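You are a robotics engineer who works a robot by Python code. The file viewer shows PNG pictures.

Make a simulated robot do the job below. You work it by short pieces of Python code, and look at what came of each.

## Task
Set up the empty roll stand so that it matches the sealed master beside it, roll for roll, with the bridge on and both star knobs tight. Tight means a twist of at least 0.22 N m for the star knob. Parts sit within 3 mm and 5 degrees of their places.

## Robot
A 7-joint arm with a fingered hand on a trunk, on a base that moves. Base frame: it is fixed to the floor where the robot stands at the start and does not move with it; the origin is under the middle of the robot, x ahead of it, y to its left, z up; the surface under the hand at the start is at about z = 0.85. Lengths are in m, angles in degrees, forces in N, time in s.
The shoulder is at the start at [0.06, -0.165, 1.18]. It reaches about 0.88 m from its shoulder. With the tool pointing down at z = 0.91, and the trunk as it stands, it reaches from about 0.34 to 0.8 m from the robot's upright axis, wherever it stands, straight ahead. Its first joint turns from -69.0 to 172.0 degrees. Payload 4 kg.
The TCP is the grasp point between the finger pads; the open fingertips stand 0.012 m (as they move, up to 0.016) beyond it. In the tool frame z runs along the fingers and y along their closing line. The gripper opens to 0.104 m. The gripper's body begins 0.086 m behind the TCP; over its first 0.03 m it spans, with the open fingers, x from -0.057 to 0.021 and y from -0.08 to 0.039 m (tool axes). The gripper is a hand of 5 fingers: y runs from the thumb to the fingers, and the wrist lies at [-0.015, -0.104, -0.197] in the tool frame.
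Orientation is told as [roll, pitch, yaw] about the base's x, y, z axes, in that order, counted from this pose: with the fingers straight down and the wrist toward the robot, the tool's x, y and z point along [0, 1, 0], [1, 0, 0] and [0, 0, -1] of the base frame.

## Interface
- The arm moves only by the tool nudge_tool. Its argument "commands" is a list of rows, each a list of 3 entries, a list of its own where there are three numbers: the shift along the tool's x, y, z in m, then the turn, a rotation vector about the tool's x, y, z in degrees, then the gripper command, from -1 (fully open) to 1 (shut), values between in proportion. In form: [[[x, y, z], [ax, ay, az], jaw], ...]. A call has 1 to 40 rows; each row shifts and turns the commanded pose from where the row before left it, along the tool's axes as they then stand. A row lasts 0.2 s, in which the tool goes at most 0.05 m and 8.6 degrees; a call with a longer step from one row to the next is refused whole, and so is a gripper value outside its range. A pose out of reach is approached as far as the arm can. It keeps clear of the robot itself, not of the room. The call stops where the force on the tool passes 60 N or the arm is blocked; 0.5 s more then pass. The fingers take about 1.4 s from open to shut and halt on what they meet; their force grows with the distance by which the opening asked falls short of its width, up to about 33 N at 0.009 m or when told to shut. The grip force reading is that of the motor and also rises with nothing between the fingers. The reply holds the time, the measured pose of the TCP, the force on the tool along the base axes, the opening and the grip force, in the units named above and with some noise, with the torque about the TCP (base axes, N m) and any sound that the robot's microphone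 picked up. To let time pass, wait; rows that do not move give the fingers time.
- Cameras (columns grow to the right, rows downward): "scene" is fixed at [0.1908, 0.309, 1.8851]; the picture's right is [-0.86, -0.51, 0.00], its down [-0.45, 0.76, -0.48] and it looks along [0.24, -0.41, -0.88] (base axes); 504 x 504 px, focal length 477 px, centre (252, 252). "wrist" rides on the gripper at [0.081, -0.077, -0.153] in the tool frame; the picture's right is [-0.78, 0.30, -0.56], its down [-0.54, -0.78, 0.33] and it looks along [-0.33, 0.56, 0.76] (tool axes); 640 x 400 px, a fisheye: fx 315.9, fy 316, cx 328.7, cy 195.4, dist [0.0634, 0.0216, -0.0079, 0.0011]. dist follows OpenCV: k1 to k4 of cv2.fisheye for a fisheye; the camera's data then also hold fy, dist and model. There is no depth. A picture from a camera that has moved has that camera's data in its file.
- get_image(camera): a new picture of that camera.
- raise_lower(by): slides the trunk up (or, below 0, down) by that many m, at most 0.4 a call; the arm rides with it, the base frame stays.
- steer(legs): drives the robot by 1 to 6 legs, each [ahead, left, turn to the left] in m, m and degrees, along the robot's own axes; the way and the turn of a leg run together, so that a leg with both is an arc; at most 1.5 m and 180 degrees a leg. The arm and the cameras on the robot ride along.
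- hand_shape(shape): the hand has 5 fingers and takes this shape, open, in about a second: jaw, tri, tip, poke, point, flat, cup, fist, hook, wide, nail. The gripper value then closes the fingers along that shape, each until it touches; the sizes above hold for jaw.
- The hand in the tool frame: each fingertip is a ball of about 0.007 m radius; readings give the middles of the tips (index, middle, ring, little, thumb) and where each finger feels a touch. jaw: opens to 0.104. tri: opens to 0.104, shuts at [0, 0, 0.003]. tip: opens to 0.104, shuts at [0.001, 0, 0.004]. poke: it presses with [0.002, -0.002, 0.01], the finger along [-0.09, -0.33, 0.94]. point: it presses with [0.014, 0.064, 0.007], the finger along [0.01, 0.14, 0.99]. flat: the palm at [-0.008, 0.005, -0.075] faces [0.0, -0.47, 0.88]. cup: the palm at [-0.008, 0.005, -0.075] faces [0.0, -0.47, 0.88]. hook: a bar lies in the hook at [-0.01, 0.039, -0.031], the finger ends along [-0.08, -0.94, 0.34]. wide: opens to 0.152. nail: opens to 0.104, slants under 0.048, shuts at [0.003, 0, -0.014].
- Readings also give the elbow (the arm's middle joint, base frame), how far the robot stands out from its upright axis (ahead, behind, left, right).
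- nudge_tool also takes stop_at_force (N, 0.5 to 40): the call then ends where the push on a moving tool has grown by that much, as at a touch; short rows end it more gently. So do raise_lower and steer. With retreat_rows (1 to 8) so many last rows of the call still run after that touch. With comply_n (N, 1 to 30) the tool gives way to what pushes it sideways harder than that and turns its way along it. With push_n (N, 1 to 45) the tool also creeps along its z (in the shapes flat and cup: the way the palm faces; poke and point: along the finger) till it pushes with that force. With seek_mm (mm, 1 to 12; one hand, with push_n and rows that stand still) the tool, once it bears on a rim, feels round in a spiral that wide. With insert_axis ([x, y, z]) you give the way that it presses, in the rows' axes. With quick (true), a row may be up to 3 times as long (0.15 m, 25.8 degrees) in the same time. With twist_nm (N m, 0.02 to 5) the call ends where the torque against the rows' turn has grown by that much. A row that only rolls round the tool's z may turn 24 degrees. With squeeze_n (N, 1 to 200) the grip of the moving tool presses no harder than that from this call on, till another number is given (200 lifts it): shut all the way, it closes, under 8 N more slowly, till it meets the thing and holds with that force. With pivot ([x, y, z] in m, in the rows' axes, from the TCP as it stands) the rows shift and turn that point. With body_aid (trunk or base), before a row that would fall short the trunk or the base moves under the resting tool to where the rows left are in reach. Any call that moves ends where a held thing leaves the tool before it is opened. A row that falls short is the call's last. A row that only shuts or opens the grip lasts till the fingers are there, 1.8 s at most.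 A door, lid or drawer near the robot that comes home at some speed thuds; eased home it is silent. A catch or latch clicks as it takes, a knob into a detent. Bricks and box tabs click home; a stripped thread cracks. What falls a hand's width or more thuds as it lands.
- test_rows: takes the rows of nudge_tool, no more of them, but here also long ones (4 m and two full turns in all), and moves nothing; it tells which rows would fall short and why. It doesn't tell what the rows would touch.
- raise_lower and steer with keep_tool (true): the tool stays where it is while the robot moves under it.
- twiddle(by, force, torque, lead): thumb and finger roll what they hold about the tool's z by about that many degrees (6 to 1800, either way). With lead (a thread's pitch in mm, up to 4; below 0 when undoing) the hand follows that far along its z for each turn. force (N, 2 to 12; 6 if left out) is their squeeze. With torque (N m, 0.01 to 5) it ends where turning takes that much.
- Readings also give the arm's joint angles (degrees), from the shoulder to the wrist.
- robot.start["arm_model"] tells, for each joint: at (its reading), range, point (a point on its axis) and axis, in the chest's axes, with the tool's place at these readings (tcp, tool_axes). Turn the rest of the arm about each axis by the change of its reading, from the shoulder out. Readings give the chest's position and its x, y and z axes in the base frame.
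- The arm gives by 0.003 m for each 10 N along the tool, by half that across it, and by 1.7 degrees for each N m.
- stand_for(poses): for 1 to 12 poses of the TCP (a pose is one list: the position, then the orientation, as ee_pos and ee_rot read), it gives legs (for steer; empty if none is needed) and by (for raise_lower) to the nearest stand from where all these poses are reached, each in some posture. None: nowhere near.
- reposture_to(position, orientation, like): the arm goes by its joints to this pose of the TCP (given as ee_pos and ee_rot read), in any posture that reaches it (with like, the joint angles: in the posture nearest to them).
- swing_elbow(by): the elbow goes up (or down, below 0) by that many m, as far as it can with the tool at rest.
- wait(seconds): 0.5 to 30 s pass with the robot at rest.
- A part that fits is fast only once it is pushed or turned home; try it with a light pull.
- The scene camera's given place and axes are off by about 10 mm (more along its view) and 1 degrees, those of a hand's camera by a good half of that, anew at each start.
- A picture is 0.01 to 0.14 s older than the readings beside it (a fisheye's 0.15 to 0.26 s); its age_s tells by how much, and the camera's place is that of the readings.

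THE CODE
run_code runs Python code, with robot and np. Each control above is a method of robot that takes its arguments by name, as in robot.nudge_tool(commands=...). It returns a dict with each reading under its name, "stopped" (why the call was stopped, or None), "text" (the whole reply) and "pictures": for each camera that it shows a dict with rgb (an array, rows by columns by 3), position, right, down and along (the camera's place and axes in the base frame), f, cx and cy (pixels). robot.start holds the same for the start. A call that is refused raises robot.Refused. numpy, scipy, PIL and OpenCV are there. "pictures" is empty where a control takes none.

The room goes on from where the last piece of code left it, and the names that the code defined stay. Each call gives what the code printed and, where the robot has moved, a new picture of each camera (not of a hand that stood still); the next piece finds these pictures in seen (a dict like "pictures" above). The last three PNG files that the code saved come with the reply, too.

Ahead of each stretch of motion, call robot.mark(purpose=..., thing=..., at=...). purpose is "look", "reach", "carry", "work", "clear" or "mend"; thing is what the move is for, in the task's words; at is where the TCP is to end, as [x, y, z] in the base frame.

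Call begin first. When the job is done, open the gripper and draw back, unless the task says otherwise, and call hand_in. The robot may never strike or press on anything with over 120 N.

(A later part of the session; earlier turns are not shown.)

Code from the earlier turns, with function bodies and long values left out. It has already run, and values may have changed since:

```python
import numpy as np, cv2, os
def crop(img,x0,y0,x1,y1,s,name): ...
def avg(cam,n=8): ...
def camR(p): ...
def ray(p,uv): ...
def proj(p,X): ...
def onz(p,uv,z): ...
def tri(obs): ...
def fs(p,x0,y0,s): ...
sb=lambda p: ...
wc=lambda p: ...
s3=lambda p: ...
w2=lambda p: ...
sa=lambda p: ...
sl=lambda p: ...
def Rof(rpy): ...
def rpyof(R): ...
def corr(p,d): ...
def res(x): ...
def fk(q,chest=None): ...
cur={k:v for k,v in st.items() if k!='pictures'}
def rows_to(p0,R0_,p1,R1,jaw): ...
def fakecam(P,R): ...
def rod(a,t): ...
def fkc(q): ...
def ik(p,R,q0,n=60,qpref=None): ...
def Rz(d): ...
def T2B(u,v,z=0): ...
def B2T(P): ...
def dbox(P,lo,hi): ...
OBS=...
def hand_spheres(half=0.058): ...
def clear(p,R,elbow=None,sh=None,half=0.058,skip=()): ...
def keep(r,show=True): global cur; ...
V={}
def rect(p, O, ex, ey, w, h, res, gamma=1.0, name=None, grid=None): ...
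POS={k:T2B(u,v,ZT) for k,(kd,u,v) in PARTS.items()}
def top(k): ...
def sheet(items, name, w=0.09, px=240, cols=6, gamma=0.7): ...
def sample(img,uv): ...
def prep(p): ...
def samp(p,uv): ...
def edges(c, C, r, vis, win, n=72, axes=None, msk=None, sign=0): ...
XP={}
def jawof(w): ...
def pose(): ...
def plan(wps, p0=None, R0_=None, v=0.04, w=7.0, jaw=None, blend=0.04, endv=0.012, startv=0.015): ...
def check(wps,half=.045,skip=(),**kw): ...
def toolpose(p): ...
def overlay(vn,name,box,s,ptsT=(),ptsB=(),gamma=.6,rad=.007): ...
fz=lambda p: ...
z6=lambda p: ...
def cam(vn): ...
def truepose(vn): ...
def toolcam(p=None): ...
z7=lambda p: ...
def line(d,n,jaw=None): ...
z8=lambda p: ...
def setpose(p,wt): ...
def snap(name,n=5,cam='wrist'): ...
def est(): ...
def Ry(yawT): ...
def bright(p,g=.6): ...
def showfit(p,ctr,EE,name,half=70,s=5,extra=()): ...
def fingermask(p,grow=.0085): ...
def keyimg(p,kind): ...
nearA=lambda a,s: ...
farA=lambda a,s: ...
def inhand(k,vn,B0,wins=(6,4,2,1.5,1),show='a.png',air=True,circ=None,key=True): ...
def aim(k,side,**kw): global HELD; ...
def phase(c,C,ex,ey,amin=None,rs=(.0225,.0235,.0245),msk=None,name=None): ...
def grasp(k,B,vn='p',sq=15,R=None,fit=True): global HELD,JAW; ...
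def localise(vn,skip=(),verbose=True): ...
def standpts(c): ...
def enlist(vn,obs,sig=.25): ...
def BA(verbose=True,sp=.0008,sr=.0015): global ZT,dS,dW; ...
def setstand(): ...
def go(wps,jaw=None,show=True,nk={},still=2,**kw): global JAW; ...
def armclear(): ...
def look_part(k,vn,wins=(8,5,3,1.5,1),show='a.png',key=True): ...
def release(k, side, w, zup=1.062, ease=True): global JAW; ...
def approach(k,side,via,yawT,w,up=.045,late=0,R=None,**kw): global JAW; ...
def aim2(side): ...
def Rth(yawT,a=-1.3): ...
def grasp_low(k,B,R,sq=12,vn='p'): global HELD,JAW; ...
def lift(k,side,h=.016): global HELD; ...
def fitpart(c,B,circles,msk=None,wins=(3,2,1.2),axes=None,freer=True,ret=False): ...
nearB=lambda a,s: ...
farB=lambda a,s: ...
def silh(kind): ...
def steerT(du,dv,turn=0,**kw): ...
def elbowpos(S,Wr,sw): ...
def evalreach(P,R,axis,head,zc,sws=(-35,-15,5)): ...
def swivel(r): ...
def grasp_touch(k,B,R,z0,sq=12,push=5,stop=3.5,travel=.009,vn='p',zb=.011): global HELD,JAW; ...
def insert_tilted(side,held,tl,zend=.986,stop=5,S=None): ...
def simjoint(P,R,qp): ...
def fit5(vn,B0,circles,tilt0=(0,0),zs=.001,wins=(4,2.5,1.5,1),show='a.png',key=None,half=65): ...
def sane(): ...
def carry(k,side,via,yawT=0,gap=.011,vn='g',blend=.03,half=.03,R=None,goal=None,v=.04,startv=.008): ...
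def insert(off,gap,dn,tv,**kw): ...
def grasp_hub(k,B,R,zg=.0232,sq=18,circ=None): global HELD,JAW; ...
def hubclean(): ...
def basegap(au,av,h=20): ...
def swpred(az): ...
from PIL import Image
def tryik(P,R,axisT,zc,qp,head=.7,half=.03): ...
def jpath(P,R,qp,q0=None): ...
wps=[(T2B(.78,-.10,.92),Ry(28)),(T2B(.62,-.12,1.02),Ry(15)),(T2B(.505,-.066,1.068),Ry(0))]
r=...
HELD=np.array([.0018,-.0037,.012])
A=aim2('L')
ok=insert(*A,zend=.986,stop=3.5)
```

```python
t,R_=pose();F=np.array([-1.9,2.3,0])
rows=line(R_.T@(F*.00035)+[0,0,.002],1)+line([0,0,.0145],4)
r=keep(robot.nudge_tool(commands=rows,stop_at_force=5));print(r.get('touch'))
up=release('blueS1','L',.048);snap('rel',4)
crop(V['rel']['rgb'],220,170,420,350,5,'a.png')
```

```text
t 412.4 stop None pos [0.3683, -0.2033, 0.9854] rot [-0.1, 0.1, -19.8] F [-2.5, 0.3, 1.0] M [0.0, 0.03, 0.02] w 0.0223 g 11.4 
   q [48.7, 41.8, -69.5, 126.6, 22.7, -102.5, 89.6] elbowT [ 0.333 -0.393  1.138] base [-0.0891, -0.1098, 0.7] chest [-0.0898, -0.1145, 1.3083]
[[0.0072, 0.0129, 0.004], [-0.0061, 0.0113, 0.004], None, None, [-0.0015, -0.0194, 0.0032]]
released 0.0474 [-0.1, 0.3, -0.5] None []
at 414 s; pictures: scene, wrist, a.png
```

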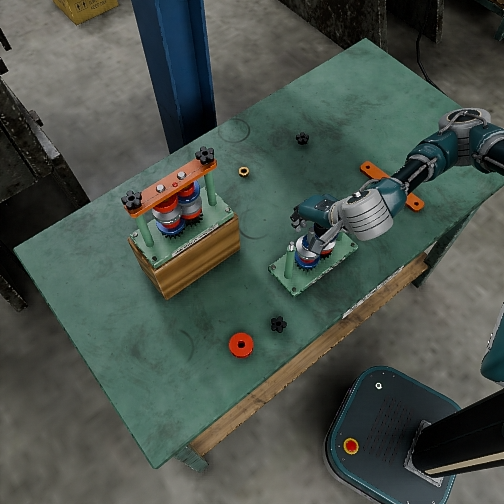

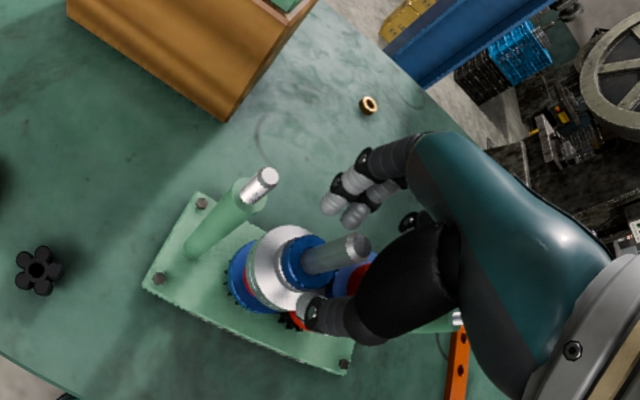

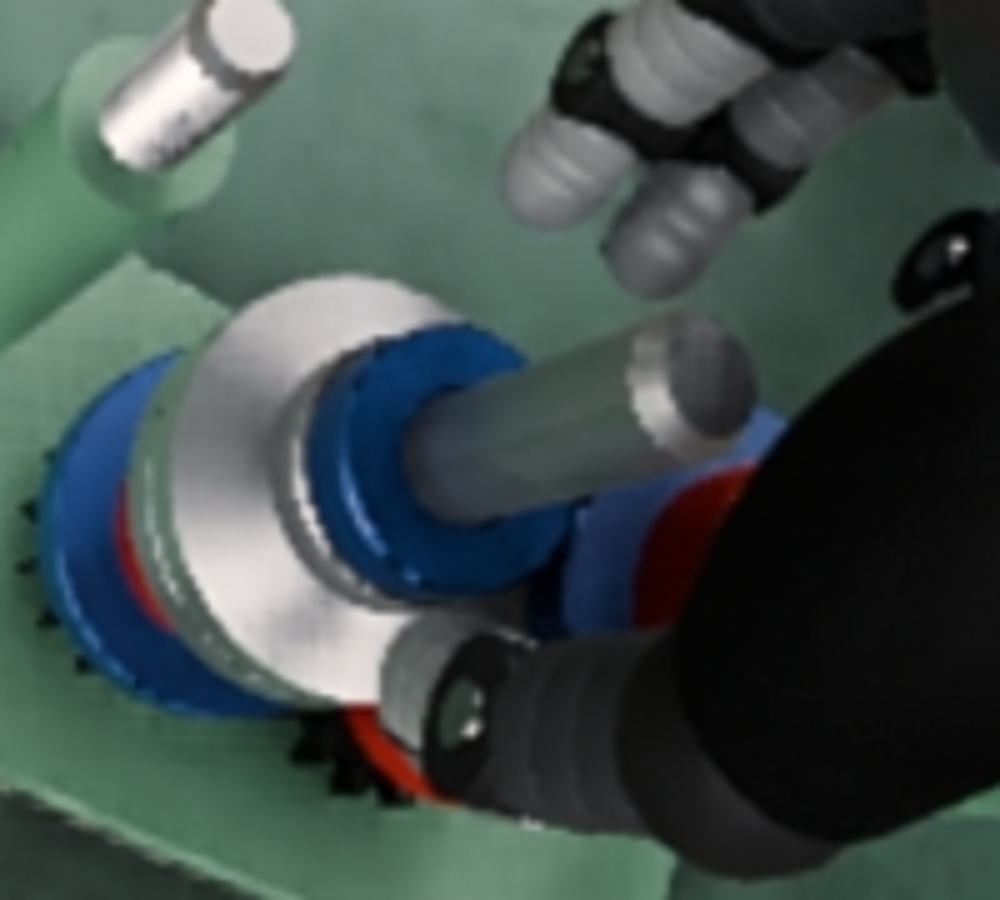

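```python
OBS['stacks']=((0.38,-0.148,0.85),(0.442,-0.032,1.0))
print(swivel(cur));ax=cur['robot x, y, heading'];zc=cur['chest position'][2]
for yw in(25,45):
    via=[(up[0]*[1,1,0]+[0,0,1.055],up[1]),(T2B(.385,.07,1.06),Ry(yw*.55)),(T2B(.35,.17,.96),Ry(yw))]
    wps=via+[(POS['redL1']+[0,0,.0135+.04],Ry(yw))]
    rows,poses=plan(wps,blend=.03)
    print(yw,len(rows),robot.test_rows(commands=rows+line([0,0,.04],2))['text'].split('\n')[0])
    for P_,R_ in poses[3::2]+[(POS['redL1']+[0,0,.0135],Ry(yw))]: print(B2T(P_).round(3),evalreach(P_,R_,ax[:2],ax[2],zc,sws=(-65,-45,-25)))
```

```text
(np.float64(0.33), 18, -22, -22)
25 13 every row is in reach
[ 0.405 -0.017  1.057] (np.float64(0.332), [('stand', 0.021, 'hand'), ('stand', 0.021, 'hand'), ('stand', 0.021, 'hand')])
[0.388 0.055 1.058] (np.float64(0.366), [('stand', 0.03, 'hand'), ('stand', 0.03, 'hand'), ('stand', 0.03, 'hand')])
[0.37  0.112 1.018] (np.float64(0.403), [('stand', 0.07, 'hand'), ('stand', 0.053, 'fore'), ('stand', 0.07, 'hand')])
[0.353 0.162 0.965] (np.float64(0.446), [('stacks', 0.099, 'fore'), ('stand', 0.057, 'fore'), ('stand', 0.058, 'fore')])
[0.349 0.182 0.914] (np.float64(0.48), [('stacks', 0.101, 'fore'), ('stacks', 0.065, 'fore'), ('stand', 0.051, 'fore')])
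[0.348 0.185 0.863] (np.float64(0.505), [('stacks', 0.096, 'fore'), ('stacks', 0.067, 'fore'), ('stand', 0.049, 'fore')])
45 13 every row is in reach
[ 0.405 -0.018  1.057] (np.float64(0.328), [('stand', 0.02, 'hand'), ('stand', 0.02, 'hand'), ('stand', 0.02, 'hand')])
[0.388 0.055 1.058] (np.float64(0.359), [('stand', 0.037, 'hand'), ('stand', 0.037, 'hand'), ('stand', 0.037, 'hand')])
[0.37  0.112 1.018] (np.float64(0.393), [('stand', 0.084, 'hand'), ('stand', 0.057, 'fore'), ('stand', 0.082, 'fore')])
[0.353 0.162 0.965] (np.float64(0.436), [('stacks', 0.091, 'fore'), ('stand', 0.058, 'fore'), ('stand', 0.061, 'fore')])
[0.349 0.182 0.914] (np.float64(0.469), [('stacks', 0.086, 'fore'), ('stacks', 0.062, 'fore'), ('stand', 0.05, 'fore')])
[0.348 0.185 0.863] (np.float64(0.495), [('stacks', 0.076, 'fore'), ('stacks', 0.058, 'fore'), ('stand', 0.044, 'fore')])
at 414 s; pictures: scene, wrist
```

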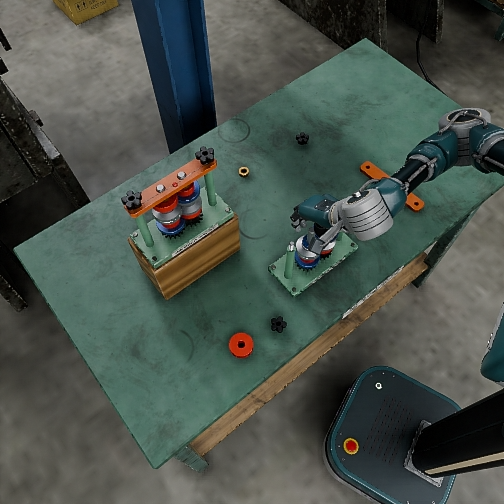

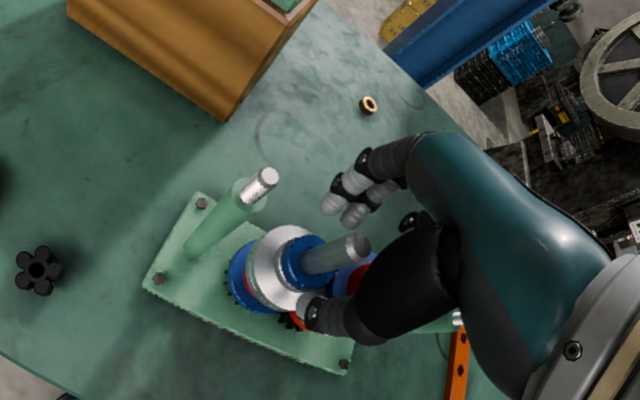

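```python
yw=35
via=[(up[0]*[1,1,0]+[0,0,1.058],up[1]),(T2B(.385,.07,1.06),Ry(yw*.55)),(T2B(.35,.17,.96),Ry(yw))]
B,good=approach('redL1','L',via,yw,.072,up=.04,late=3,blend=.03);print(good,swivel(cur))
```

```text
13 rows ('stand', (0.023, 'hand')) every row is in reach
t 417.3 stop None pos [0.391, 0.0544, 0.9025] rot [0.0, 0.0, 14.8] F [-0.4, 0.5, 0.2] M [-0.03, 0.01, -0.02] w 0.0736 g 0.0 
   q [52.2, 8.7, -84.3, 93.9, 17.7, -78.7, 72.0] elbowT [ 0.328 -0.201  1.103] base [-0.0891, -0.1098, 0.7] chest [-0.0888, -0.1133, 1.3092]
arm ('stand', (0.047, 'fore'))
redL1 moved by [ 0.8 -1.6  0. ] radii [27.7 27.7] 71 0.19
True (np.float64(0.48), 42, -26, -28)
at 417 s; pictures: scene, wrist, c.png
```

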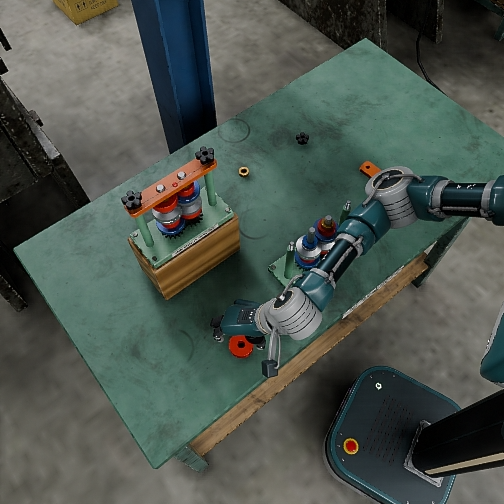

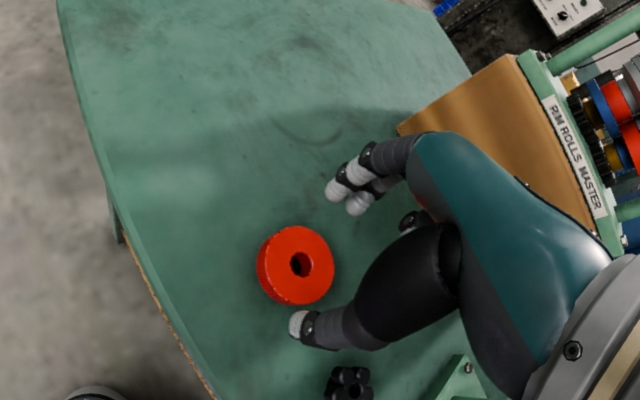

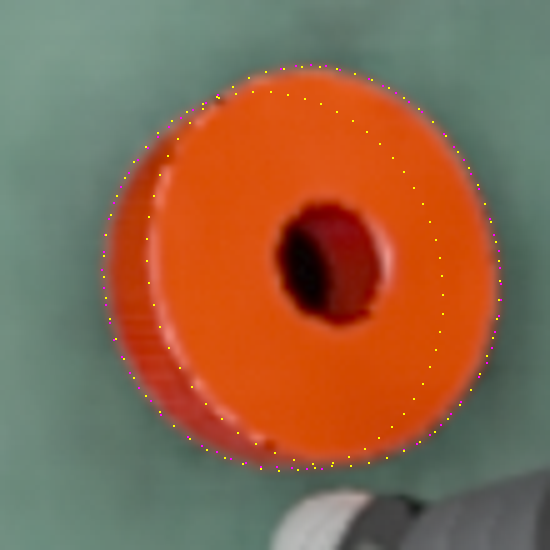

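```python
V['pk1']=V['p']
ok=grasp('redL1',B,sq=15,R=Ry(35));print(ok,HELD,armclear());V['pk1b']=V['g']
if ok:
    ok=lift('redL1','L');print(ok)
    HELD=inhand('redL1','g',HELD,air=False)
```

```text
t 420.6 stop None pos [0.3928, 0.0528, 0.863] rot [0.1, 0.0, 14.6] F [0.1, 0.3, 0.0] M [-0.02, -0.01, 0.0] w 0.044 g 14.7 
   q [50.1, 8.4, -86.7, 89.1, 15.2, -73.5, 73.3] elbowT [ 0.321 -0.207  1.091] base [-0.0891, -0.1098, 0.7] chest [-0.0888, -0.1133, 1.3093]
[[0.0094, 0.0265, 0.0038], [-0.0084, 0.0269, 0.0043], [-0.0255, -0.0069, -0.0621], [-0.0347, -0.0086, -0.0686], [-0.0002, -0.0342, 0.0028]] [[0.007, 0.0235, 0.0049], [-0.0088, 0.0235, 0.0043], None, None, [0.0, -0.0282, 0.003]]
True [ 0.     -0.0027  0.0135] ('stand', (0.046, 'fore'))
t 421.6 stop None pos [0.3937, 0.0537, 0.8803] rot [0.1, 0.0, 14.6] F [0.2, -0.1, -1.9] M [0.02, 0.0, 0.03] w 0.044 g 15.3 
   q [51.1, 8.6, -85.6, 91.1, 16.3, -75.6, 72.6] elbowT [ 0.324 -0.204  1.097] base [-0.0891, -0.1098, 0.7] chest [-0.0886, -0.1132, 1.3093]
[[0.0094, 0.0265, 0.0038], [-0.0084, 0.0269, 0.0043], [-0.0254, -0.005, -0.0653], [-0.0369, -0.0058, -0.0701], [-0.0002, -0.0342, 0.0028]] [[0.007, 0.0232, 0.0045], [-0.0081, 0.0236, 0.0039], None, None, [-0.0005, -0.0288, 0.0029]]
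True
redL1 in hand [ 0.5 -3.5 13.5] radii [27.9 27.9] [8, 26] 0.16
at 422 s; pictures: scene, wrist, a.png
```

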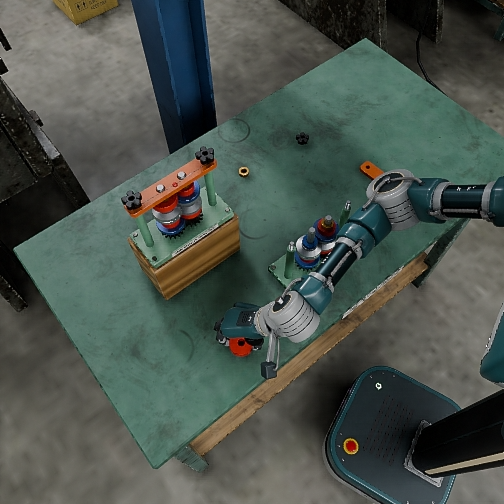

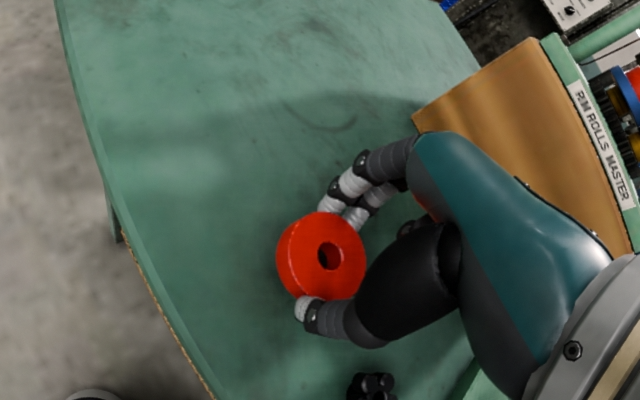

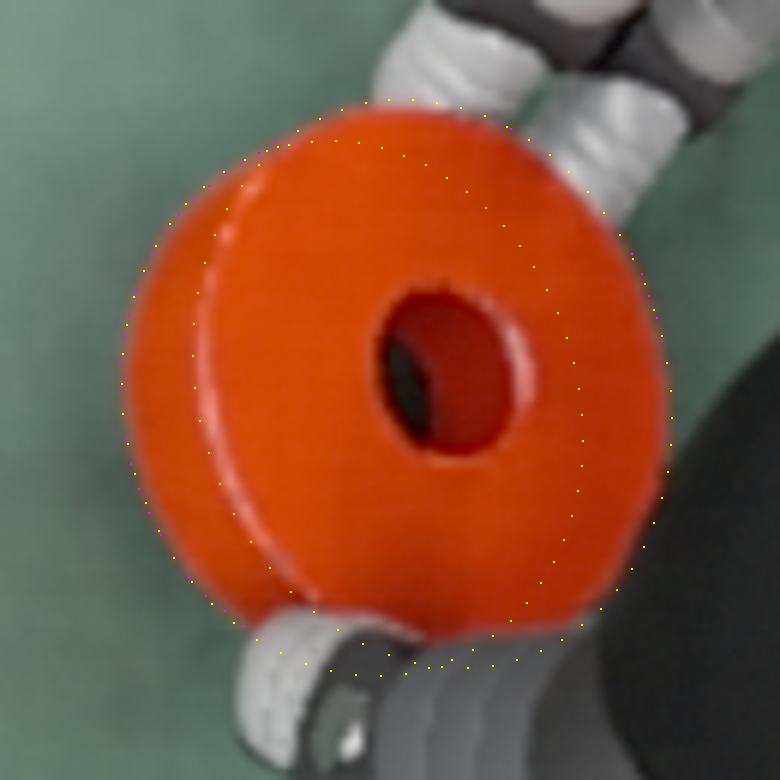

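```python
via=[(T2B(.35,.175,.95),Ry(35)),(T2B(.385,.075,1.062),Ry(20))]
ok=carry('redL1','L',via,0,blend=.025,half=.033)
if ok: A=aim('redL1','L')
```

```text
13 rows ('stand', (0.012, 'hand')) every row is in reach
t 424.6 stop None pos [0.3693, -0.2005, 1.043] rot [-0.4, -0.3, -19.7] F [-0.8, -0.1, -2.6] M [0.02, 0.02, 0.04] w 0.044 g 15.1 
   q [56.7, 41.4, -68.0, 130.2, 31.1, -108.9, 90.3] elbowT [ 0.354 -0.385  1.17 ] base [-0.0891, -0.1098, 0.7] chest [-0.0882, -0.1131, 1.3086]
[[0.0094, 0.0265, 0.0038], [-0.0084, 0.0269, 0.0043], [-0.0247, -0.0043, -0.065], [-0.037, -0.0044, -0.0705], [0.0013, -0.0338, 0.0033]] [[0.007, 0.023, 0.0039], [-0.0085, 0.022, 0.0033], None, None, [-0.0005, -0.0287, 0.0029]]
localise {'m_e_postLtop': [0.1, 0.1], 'm_e_scrBL': [0.0, -0.1], 'm_e_scrFL': [-0.2, 0.1], 'e_scrFR': [-0.0, -0.2]} shift [ 0.1 -0.3 -1. ]
redL1 in hand [ 0.5 -3.2 13.5] radii [27.3 27.3  8.4  8.4] [10, 20, 18, 18] 0.19
gap 9.7 offset [-0.9 -0.5 -0. ] tilt [ -0.25  -0.3  -19.62]
at 425 s; pictures: scene, wrist, a.png
```

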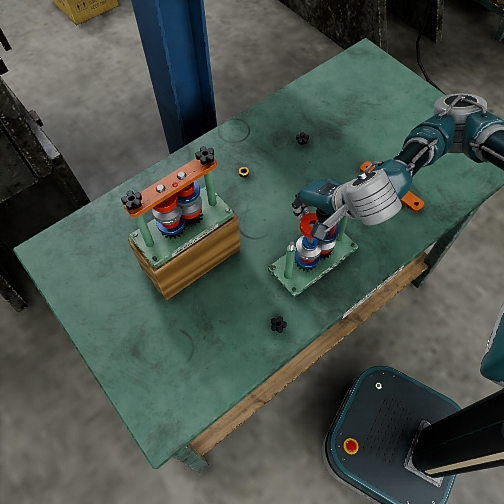

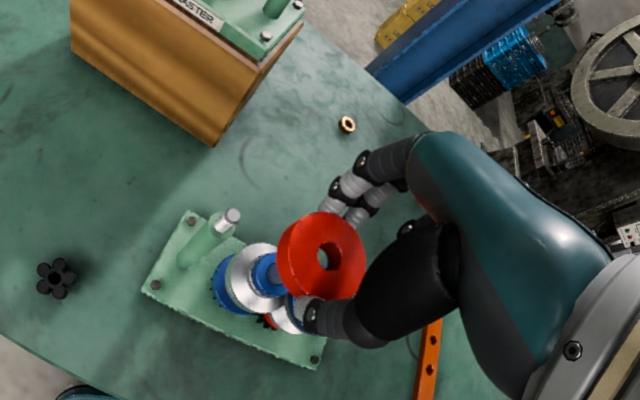

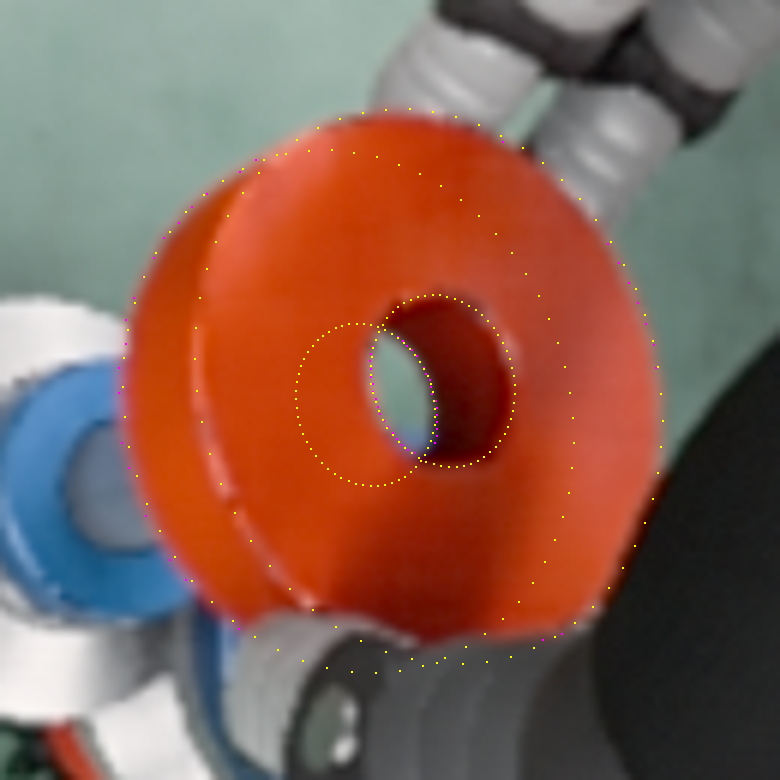

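```python
ok=insert(A[0]+[.0004,0,0],*A[1:],zend=.985);print(ok)
```

```text
t 427.8 stop None pos [0.368, -0.2023, 0.9872] rot [-0.4, -0.3, -19.7] F [0.7, -1.5, -1.9] M [0.01, 0.03, -0.01] w 0.0436 g 15.0 
   q [51.4, 42.2, -72.9, 126.9, 23.6, -102.1, 91.8] elbowT [ 0.341 -0.391  1.145] base [-0.0891, -0.1098, 0.7] chest [-0.089, -0.1145, 1.311]
[[0.0094, 0.0265, 0.0038], [-0.0084, 0.0269, 0.0043], [-0.0247, -0.0043, -0.065], [-0.037, -0.0044, -0.0705], [0.0008, -0.0333, 0.0029]] [[0.0064, 0.0225, 0.0038], [-0.0088, 0.0228, 0.0041], None, None, [-0.0013, -0.0285, 0.0031]]
True
at 428 s; pictures: scene, wrist
```

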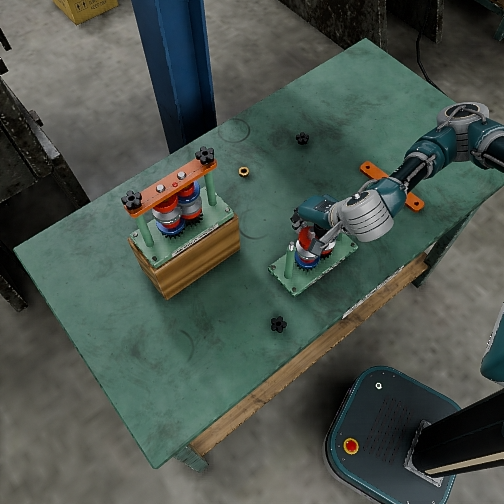

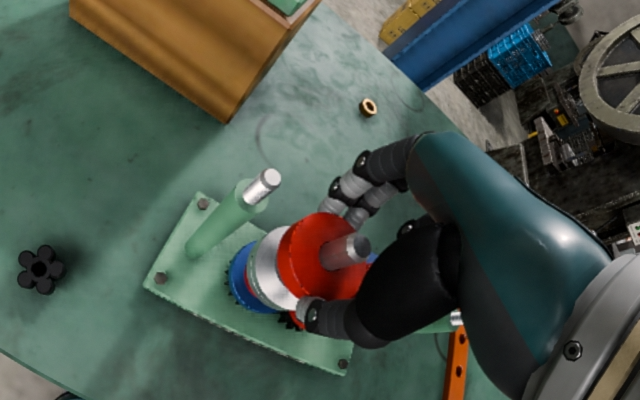

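```python
up=release('redL1','L',.068,zup=1.058);snap('rel',3)
ax=cur['robot x, y, heading'];zc=cur['chest position'][2]
for yw in(20,32):
    via=[up,(T2B(.53,-.105,1.055),Ry(yw*.5)),(T2B(.70,-.125,.955),Ry(yw))]
    wps=via+[(POS['brass2']+[0,0,.0137+.04],Ry(yw))]
    rows,poses=plan(wps,blend=.03)
    print(yw,len(rows),robot.test_rows(commands=rows+line([0,0,.042],2))['text'].split('\n')[0])
    for P_,R_ in poses[3::2]+[(POS['brass2']+[0,0,.0135],Ry(yw))]: print(B2T(P_).round(3),evalreach(P_,R_,ax[:2],ax[2],zc,sws=(-50,-35,-20)))
```

```text
released 0.0693 [0.4, -0.5, 0.4] None []
20 14 every row is in reach
[ 0.458 -0.08   1.057] (np.float64(0.339), [('stand', 0.011, 'hand'), ('stand', 0.011, 'hand'), ('stand', 0.011, 'hand')])
[ 0.529 -0.103  1.052] (np.float64(0.392), [('stacks', 0.06, 'hand'), ('stacks', 0.06, 'hand'), ('stacks', 0.06, 'hand')])
[ 0.594 -0.113  1.017] (np.float64(0.457), [('stand', 0.079, 'fore'), ('mbridge', 0.094, 'cam'), ('mbridge', 0.094, 'cam')])
[ 0.659 -0.12   0.979] (np.float64(0.528), [('stand', 0.069, 'fore'), ('mbridge', 0.08, 'cam'), ('mbridge', 0.08, 'cam')])
[ 0.711 -0.123  0.933] (np.float64(0.59), [('stand', 0.06, 'fore'), ('stand', 0.081, 'fore'), ('mbridge', 0.085, 'cam')])
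[ 0.726 -0.12   0.903] (np.float64(0.615), [('stand', 0.048, 'fore'), ('stand', 0.068, 'fore'), ('block', 0.075, 'cam')])
[ 0.726 -0.12   0.863] (np.float64(0.629), [('stand', 0.03, 'fore'), ('stand', 0.047, 'fore'), ('stand', 0.062, 'fore')])
32 14 every row is in reach
[ 0.458 -0.08   1.057] (np.float64(0.337), [('stand', 0.011, 'hand'), ('stand', 0.011, 'hand'), ('stand', 0.011, 'hand')])
[ 0.529 -0.103  1.052] (np.float64(0.392), [('stacks', 0.06, 'hand'), ('stacks', 0.06, 'hand'), ('stacks', 0.06, 'hand')])
[ 0.594 -0.113  1.017] (np.float64(0.461), [('stand', 0.085, 'fore'), ('block', 0.107, 'hand'), ('block', 0.107, 'hand')])
[ 0.659 -0.12   0.979] (np.float64(0.534), [('stand', 0.077, 'fore'), ('mbridge', 0.1, 'cam'), ('mbridge', 0.1, 'cam')])
[ 0.711 -0.123  0.933] (np.float64(0.599), [('stand', 0.07, 'fore'), ('stand', 0.091, 'fore'), ('mbridge', 0.107, 'cam')])
[ 0.726 -0.12   0.903] (np.float64(0.623), [('stand', 0.059, 'fore'), ('stand', 0.077, 'fore'), ('stand', 0.094, 'fore')])
[ 0.726 -0.12   0.863] (np.float64(0.638), [('stand', 0.041, 'fore'), ('stand', 0.056, 'fore'), ('stand', 0.069, 'fore')])
at 429 s; pictures: scene, wrist
```

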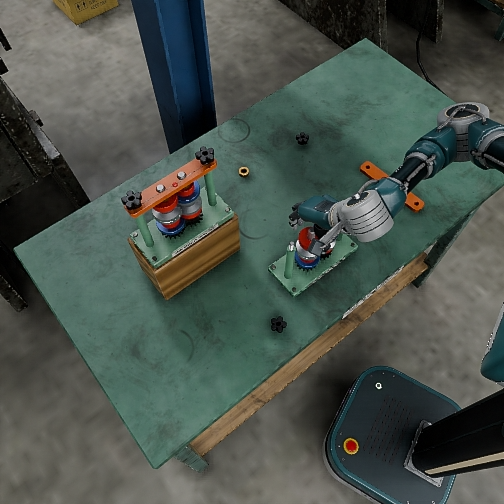

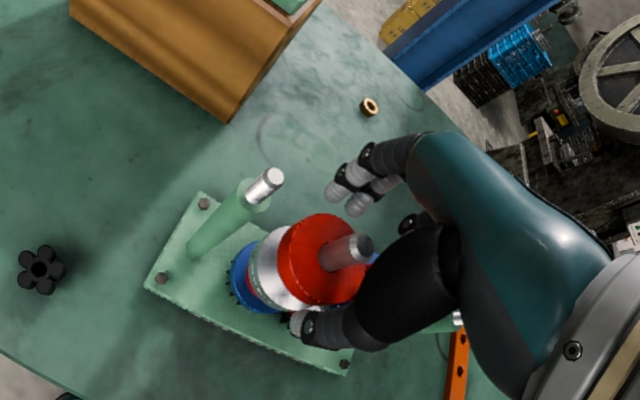

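```python
yw=30
via=[(up[0]+[0,0,.005],up[1]),(T2B(.53,-.105,1.057),Ry(yw*.5)),(T2B(.70,-.125,.955),Ry(yw))]
B,good=approach('brass2','L',via,yw,.046,up=.04,late=4,blend=.03);print(good,swivel(cur))
```

```text
14 rows ('stand', (0.013, 'hand')) every row is in reach
t 433.3 stop None pos [0.6441, -0.3594, 0.9046] rot [0.4, -0.1, 10.0] F [-0.1, -0.8, 0.2] M [0.0, 0.01, -0.03] w 0.0454 g 0.0 
   q [59.6, 33.6, -64.0, 49.6, 63.0, -42.5, 4.8] elbowT [ 0.369 -0.338  1.168] base [-0.0891, -0.1098, 0.7] chest [-0.0884, -0.1152, 1.3093]
arm ('block', (0.091, 'cam'))
brass2 moved by [-1.3  2.2  0. ] radii [11. 11.] 45 0.24
False (np.float64(0.62), -12, -20, -18)
at 433 s; pictures: scene, wrist, c.png
```

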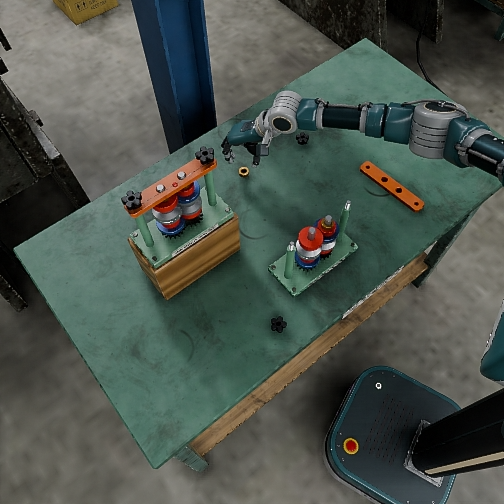

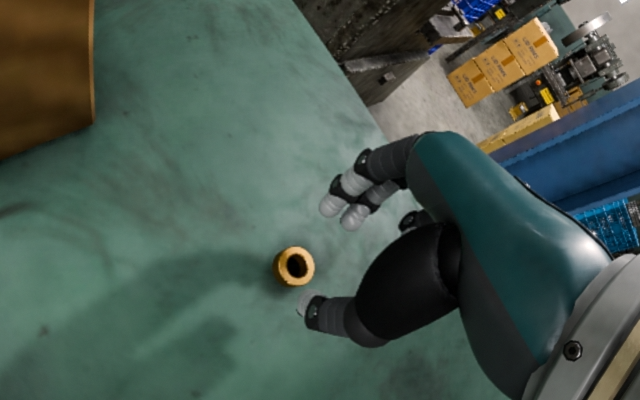

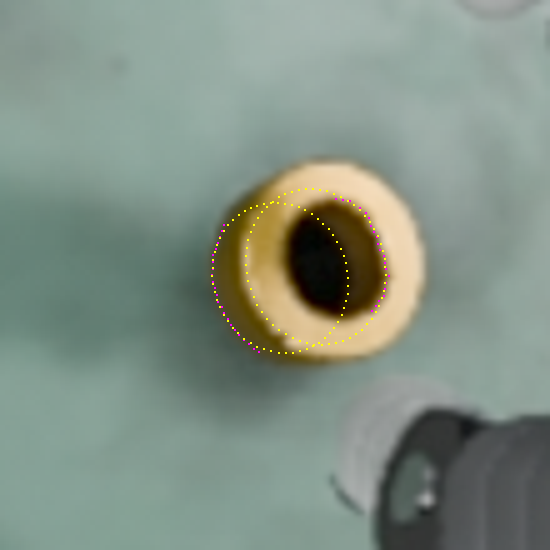

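```python
B,good=look_part('brass2','p',wins=(4,3,1.5,1),show='c.png');print(good)
if good:
    ok=grasp('brass2',B,sq=12,R=Ry(30));print(ok,HELD,armclear())
    if ok:
        ok=lift('brass2','L');print(ok)
        HELD=inhand('brass2','g',HELD+[.002,0,0],air=False,wins=(4,2,1.5,1))
```

```text
brass2 moved by [2.3 1.2 0. ] radii [14.4 14.4] 69 0.13
True
t 436.6 stop None pos [0.6448, -0.3617, 0.8611] rot [-0.1, -0.1, 9.8] F [0.2, -0.5, 1.4] M [-0.02, -0.01, 0.03] w 0.0201 g 9.4 
   q [57.4, 29.5, -63.0, 41.0, 64.9, -37.8, -1.2] elbowT [ 0.365 -0.318  1.155] base [-0.0891, -0.1098, 0.7] chest [-0.0886, -0.115, 1.3093]
[[0.009, 0.0152, 0.0049], [-0.0093, 0.0138, 0.0043], [-0.0254, -0.0069, -0.0611], [-0.0362, -0.0081, -0.0667], [0.0001, -0.022, 0.0029]] [[0.0074, 0.0109, 0.0035], [-0.0063, 0.0092, 0.0042], None, None, [-0.0002, -0.0166, 0.0036]]
True [ 0.     -0.0027  0.0123] ('stand', (0.073, 'fore'))
t 437.7 stop None pos [0.6441, -0.3612, 0.8784] rot [-0.2, -0.1, 9.8] F [0.3, -0.3, 0.2] M [-0.03, 0.02, -0.01] w 0.0187 g 11.9 
   q [57.8, 31.4, -63.1, 45.2, 63.2, -39.8, 1.9] elbowT [ 0.367 -0.328  1.158] base [-0.0891, -0.1098, 0.7] chest [-0.0883, -0.1152, 1.3093]
[[0.009, 0.0152, 0.0049], [-0.0093, 0.0129, 0.0028], [-0.0262, -0.0037, -0.0658], [-0.037, -0.0056, -0.0703], [0.0001, -0.022, 0.0029]] [[0.0073, 0.011, 0.0047], [-0.0077, 0.0091, 0.0021], None, None, [-0.0003, -0.0164, 0.0027]]
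True
brass2 in hand [ 0.7 -3.1 12.3] radii [14. 14.] [13, 24] 0.3
at 438 s; pictures: scene, wrist, c.png, a.png
```

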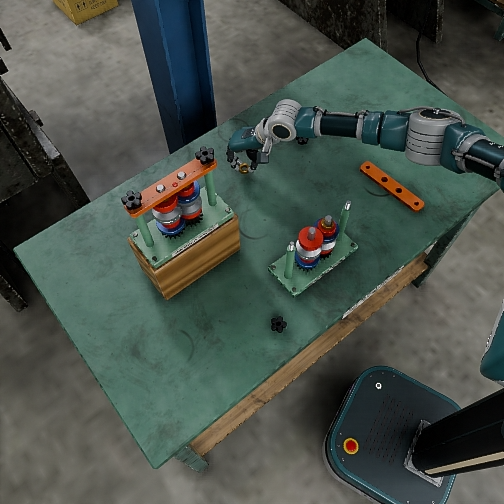

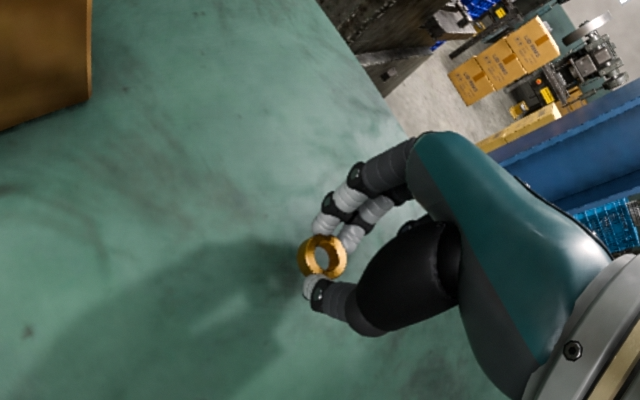

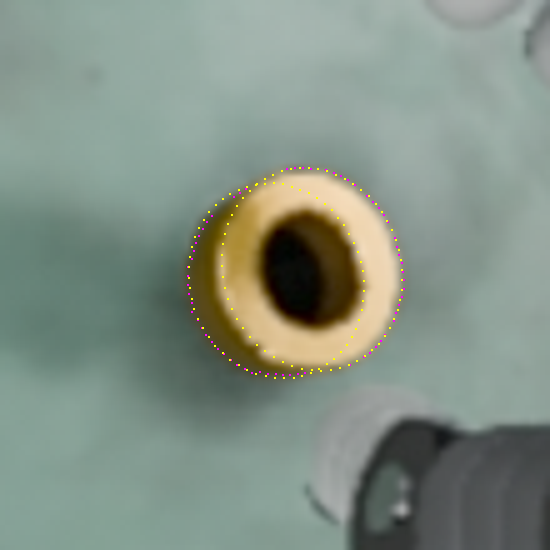

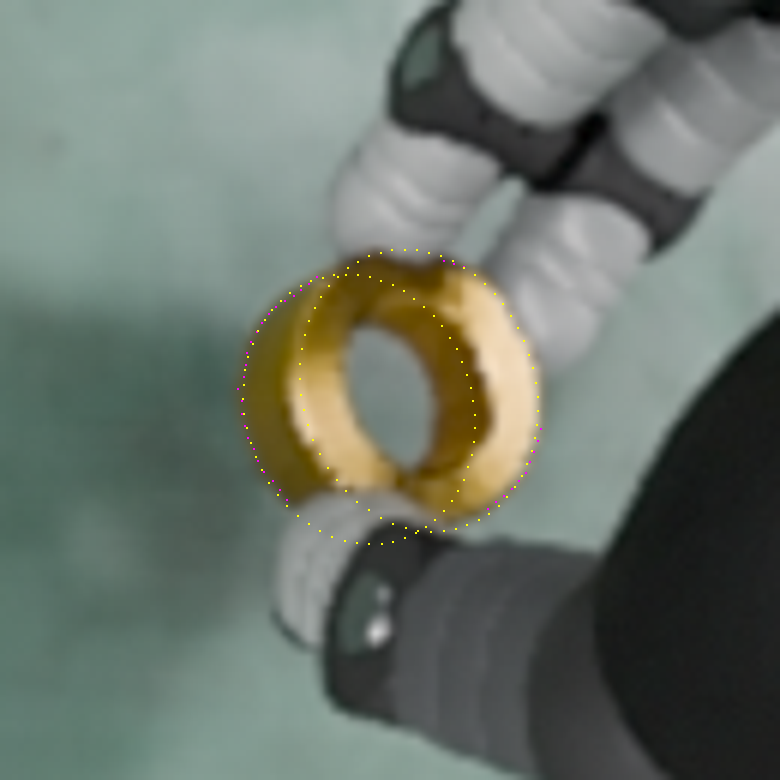

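```python
via=[(T2B(.70,-.125,.945),Ry(30)),(T2B(.53,-.10,1.06),Ry(12))]
ok=carry('brass2','L',via,0,blend=.025,half=.024)
if ok: A=aim('brass2','L',wins=(4,2,1.5,1))
```

```text
14 rows ('stand', (0.004, 'hand')) every row is in reach
t 441.8 stop None pos [0.3673, -0.2036, 1.0432] rot [-0.3, 0.2, -19.8] F [0.6, 0.1, 0.1] M [-0.02, 0.02, -0.03] w 0.0198 g 12.1 
   q [57.6, 42.3, -69.1, 130.3, 32.1, -108.0, 91.2] elbowT [ 0.359 -0.388  1.173] base [-0.0891, -0.1098, 0.7] chest [-0.0898, -0.1133, 1.3086]
[[0.0079, 0.0139, 0.004], [-0.0084, 0.0124, 0.0042], [-0.0262, -0.0037, -0.0658], [-0.037, -0.0056, -0.0703], [0.0001, -0.022, 0.0029]] [[0.0053, 0.0096, 0.0042], [-0.007, 0.0095, 0.0036], None, None, [0.0005, -0.0159, 0.0035]]
localise {'m_e_postLtop': [0.0, 0.1], 'm_e_scrBL': [0.0, -0.1], 'm_e_scrFL': [-0.0, 0.0], 'e_scrFR': [-0.0, -0.1]} shift [ 0.1 -0.1 -1.4]
brass2 in hand [ 0.9 -3.2 12.3] radii [13.7 13.7  8.9  8.9] [11, 19, 22, 22] 0.24
gap 10.1 offset [ 2.1  0.2 -0. ] tilt [ -0.2    0.14 -19.76]
at 442 s; pictures: scene, wrist, a.png
```

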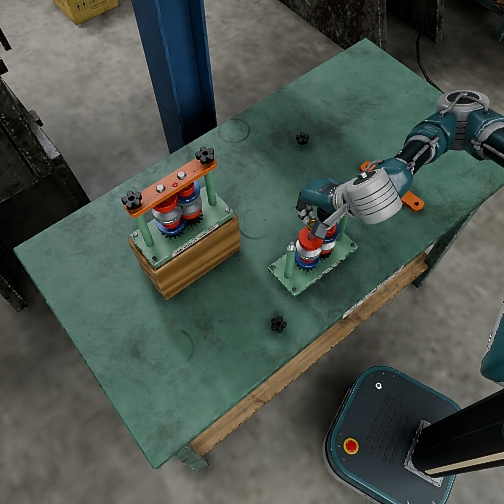

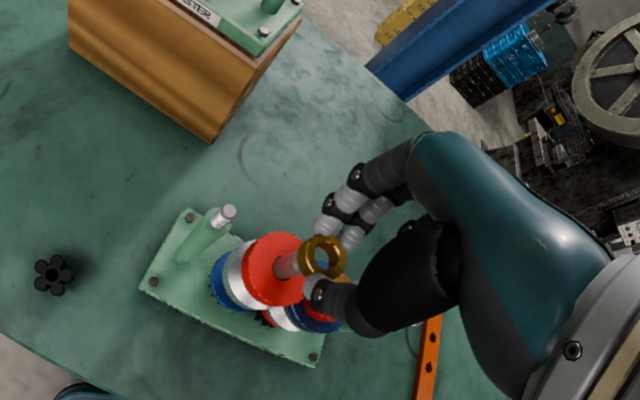

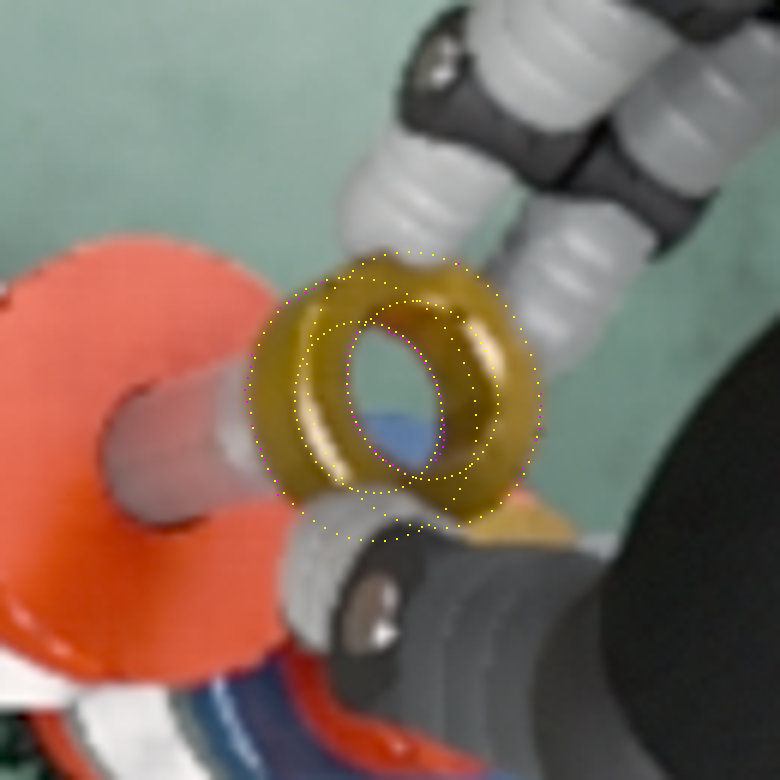

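```python
ok=insert(A[0]+[.0002,0,0],*A[1:],zend=1.000);print(ok)
```

```text
t 444.4 stop None pos [0.3671, -0.2023, 0.9992] rot [-0.3, 0.1, -19.8] F [2.3, -1.7, 0.9] M [0.02, -0.01, 0.02] w 0.0197 g 11.8 
   q [53.3, 42.2, -72.3, 127.8, 26.1, -103.7, 92.0] elbowT [ 0.344 -0.389  1.154] base [-0.0891, -0.1098, 0.7] chest [-0.0895, -0.1138, 1.3086]
[[0.0079, 0.0139, 0.004], [-0.0084, 0.0124, 0.0042], [-0.0262, -0.0037, -0.0658], [-0.037, -0.0056, -0.0703], [-0.0013, -0.0211, 0.0029]] [[0.0061, 0.0104, 0.0038], [-0.0075, 0.0094, 0.0045], None, None, [-0.0008, -0.0151, 0.0034]]
True
at 444 s; pictures: scene, wrist
```

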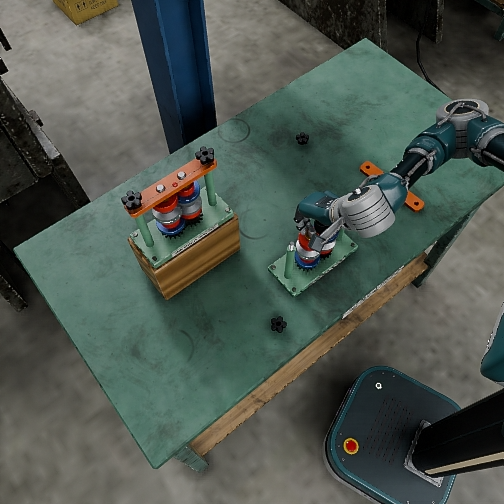

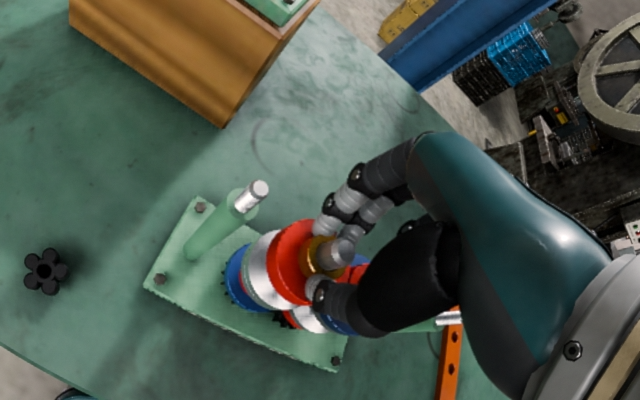

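```python
up=release('brass2','L',.042,zup=1.06)
r=go([up],v=.03);snap('Ldone');localise('Ldone')
sc=avg('scene');V['s10']=sc
crop(V['Ldone']['rgb'],130,180,470,400,4,'a.png')
a=np.hstack([np.asarray(Image.fromarray(sc['rgb'][135:255,115:245]).resize((780,720),Image.LANCZOS)),np.asarray(Image.fromarray(sc['rgb'][150:270,310:440]).resize((780,720),Image.LANCZOS))]);Image.fromarray(a).save('b.png')
Image.fromarray(V['wbr']['rgb']).resize((1280,800),Image.LANCZOS).save('c.png')
print(list(V.keys()));print({k:B2T(v).round(4).tolist() for k,v in XP.items()})
```

```text
released 0.043 [0.0, 0.5, 0.4] None []
t 447.7 stop None pos [0.3659, -0.2031, 1.0595] rot [-0.3, 0.2, -19.8] F [-0.2, 0.2, -0.2] M [-0.02, -0.01, -0.02] w 0.0434 g 0.1 
   q [58.6, 41.6, -67.2, 131.1, 34.1, -110.5, 90.7] elbowT [ 0.359 -0.384  1.178] base [-0.0891, -0.1098, 0.7] chest [-0.0889, -0.1142, 1.3097]
localise {'m_e_postLtop': [-0.0, 0.2], 'm_e_scrBL': [0.1, -0.1], 'm_e_scrFL': [-0.1, -0.1]} shift [-1.   0.6 -1.3]
['w0', 'w1', 'w2', 's', 's1', 'w3', 'w4', 'w5', 'w6', 'w7', 'w8', 'w9', 'p', 'g', 'h', 'i', 'r', 'w10', 'w20', 'w21', 'gk2', 'w30', 'w31', 'wbr', 'gD', 'w32', 'q', 's9', 'rel', 'Rdone', 'pass1', 'g0', 'pk1', 'pk1b', 'Ldone', 's10']
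{'m_knobL': [0.6002, 0.2263, 1.187], 'm_knobR': [0.6004, 0.0621, 1.187], 'm_shL': [0.5996, 0.1681, 1.1694], 'm_shR': [0.5997, 0.1201, 1.1692], 'm_scrFL': [0.5637, 0.2399, 1.0222], 'm_scrFR': [0.5639, 0.049, 1.0222], 'm_scrBL': [0.6373, 0.2396, 1.0226], 'm_e_scrBL': [0.4484, 0.0086, 0.8705], 'm_e_scrFL': [0.3744, 0.0084, 0.8705], 'm_e_postLtop': [0.4115, -0.0046, 1.025], 'blkFL': [0.5439, 0.2545, 0.8578], 'blkFRt': [0.546, 0.033, 1.005], 'shL': [0.4112, -0.0624, 1.0189], 'e_scrFR': [0.3744, -0.1813, 0.8705], 'm_scrBR': [0.637, 0.05, 1.02], 'studR': [0.4111, -0.1684, 1.025], 'br0': [0.5224, -0.3853, 0.8642], 'br1': [0.4647, -0.3894, 0.8642], 'br2': [0.4174, -0.3933, 0.8642], 'br3': [0.3599, -0.3977, 0.8642]}
at 448 s; pictures: scene, wrist, a.png, b.png, c.png
```

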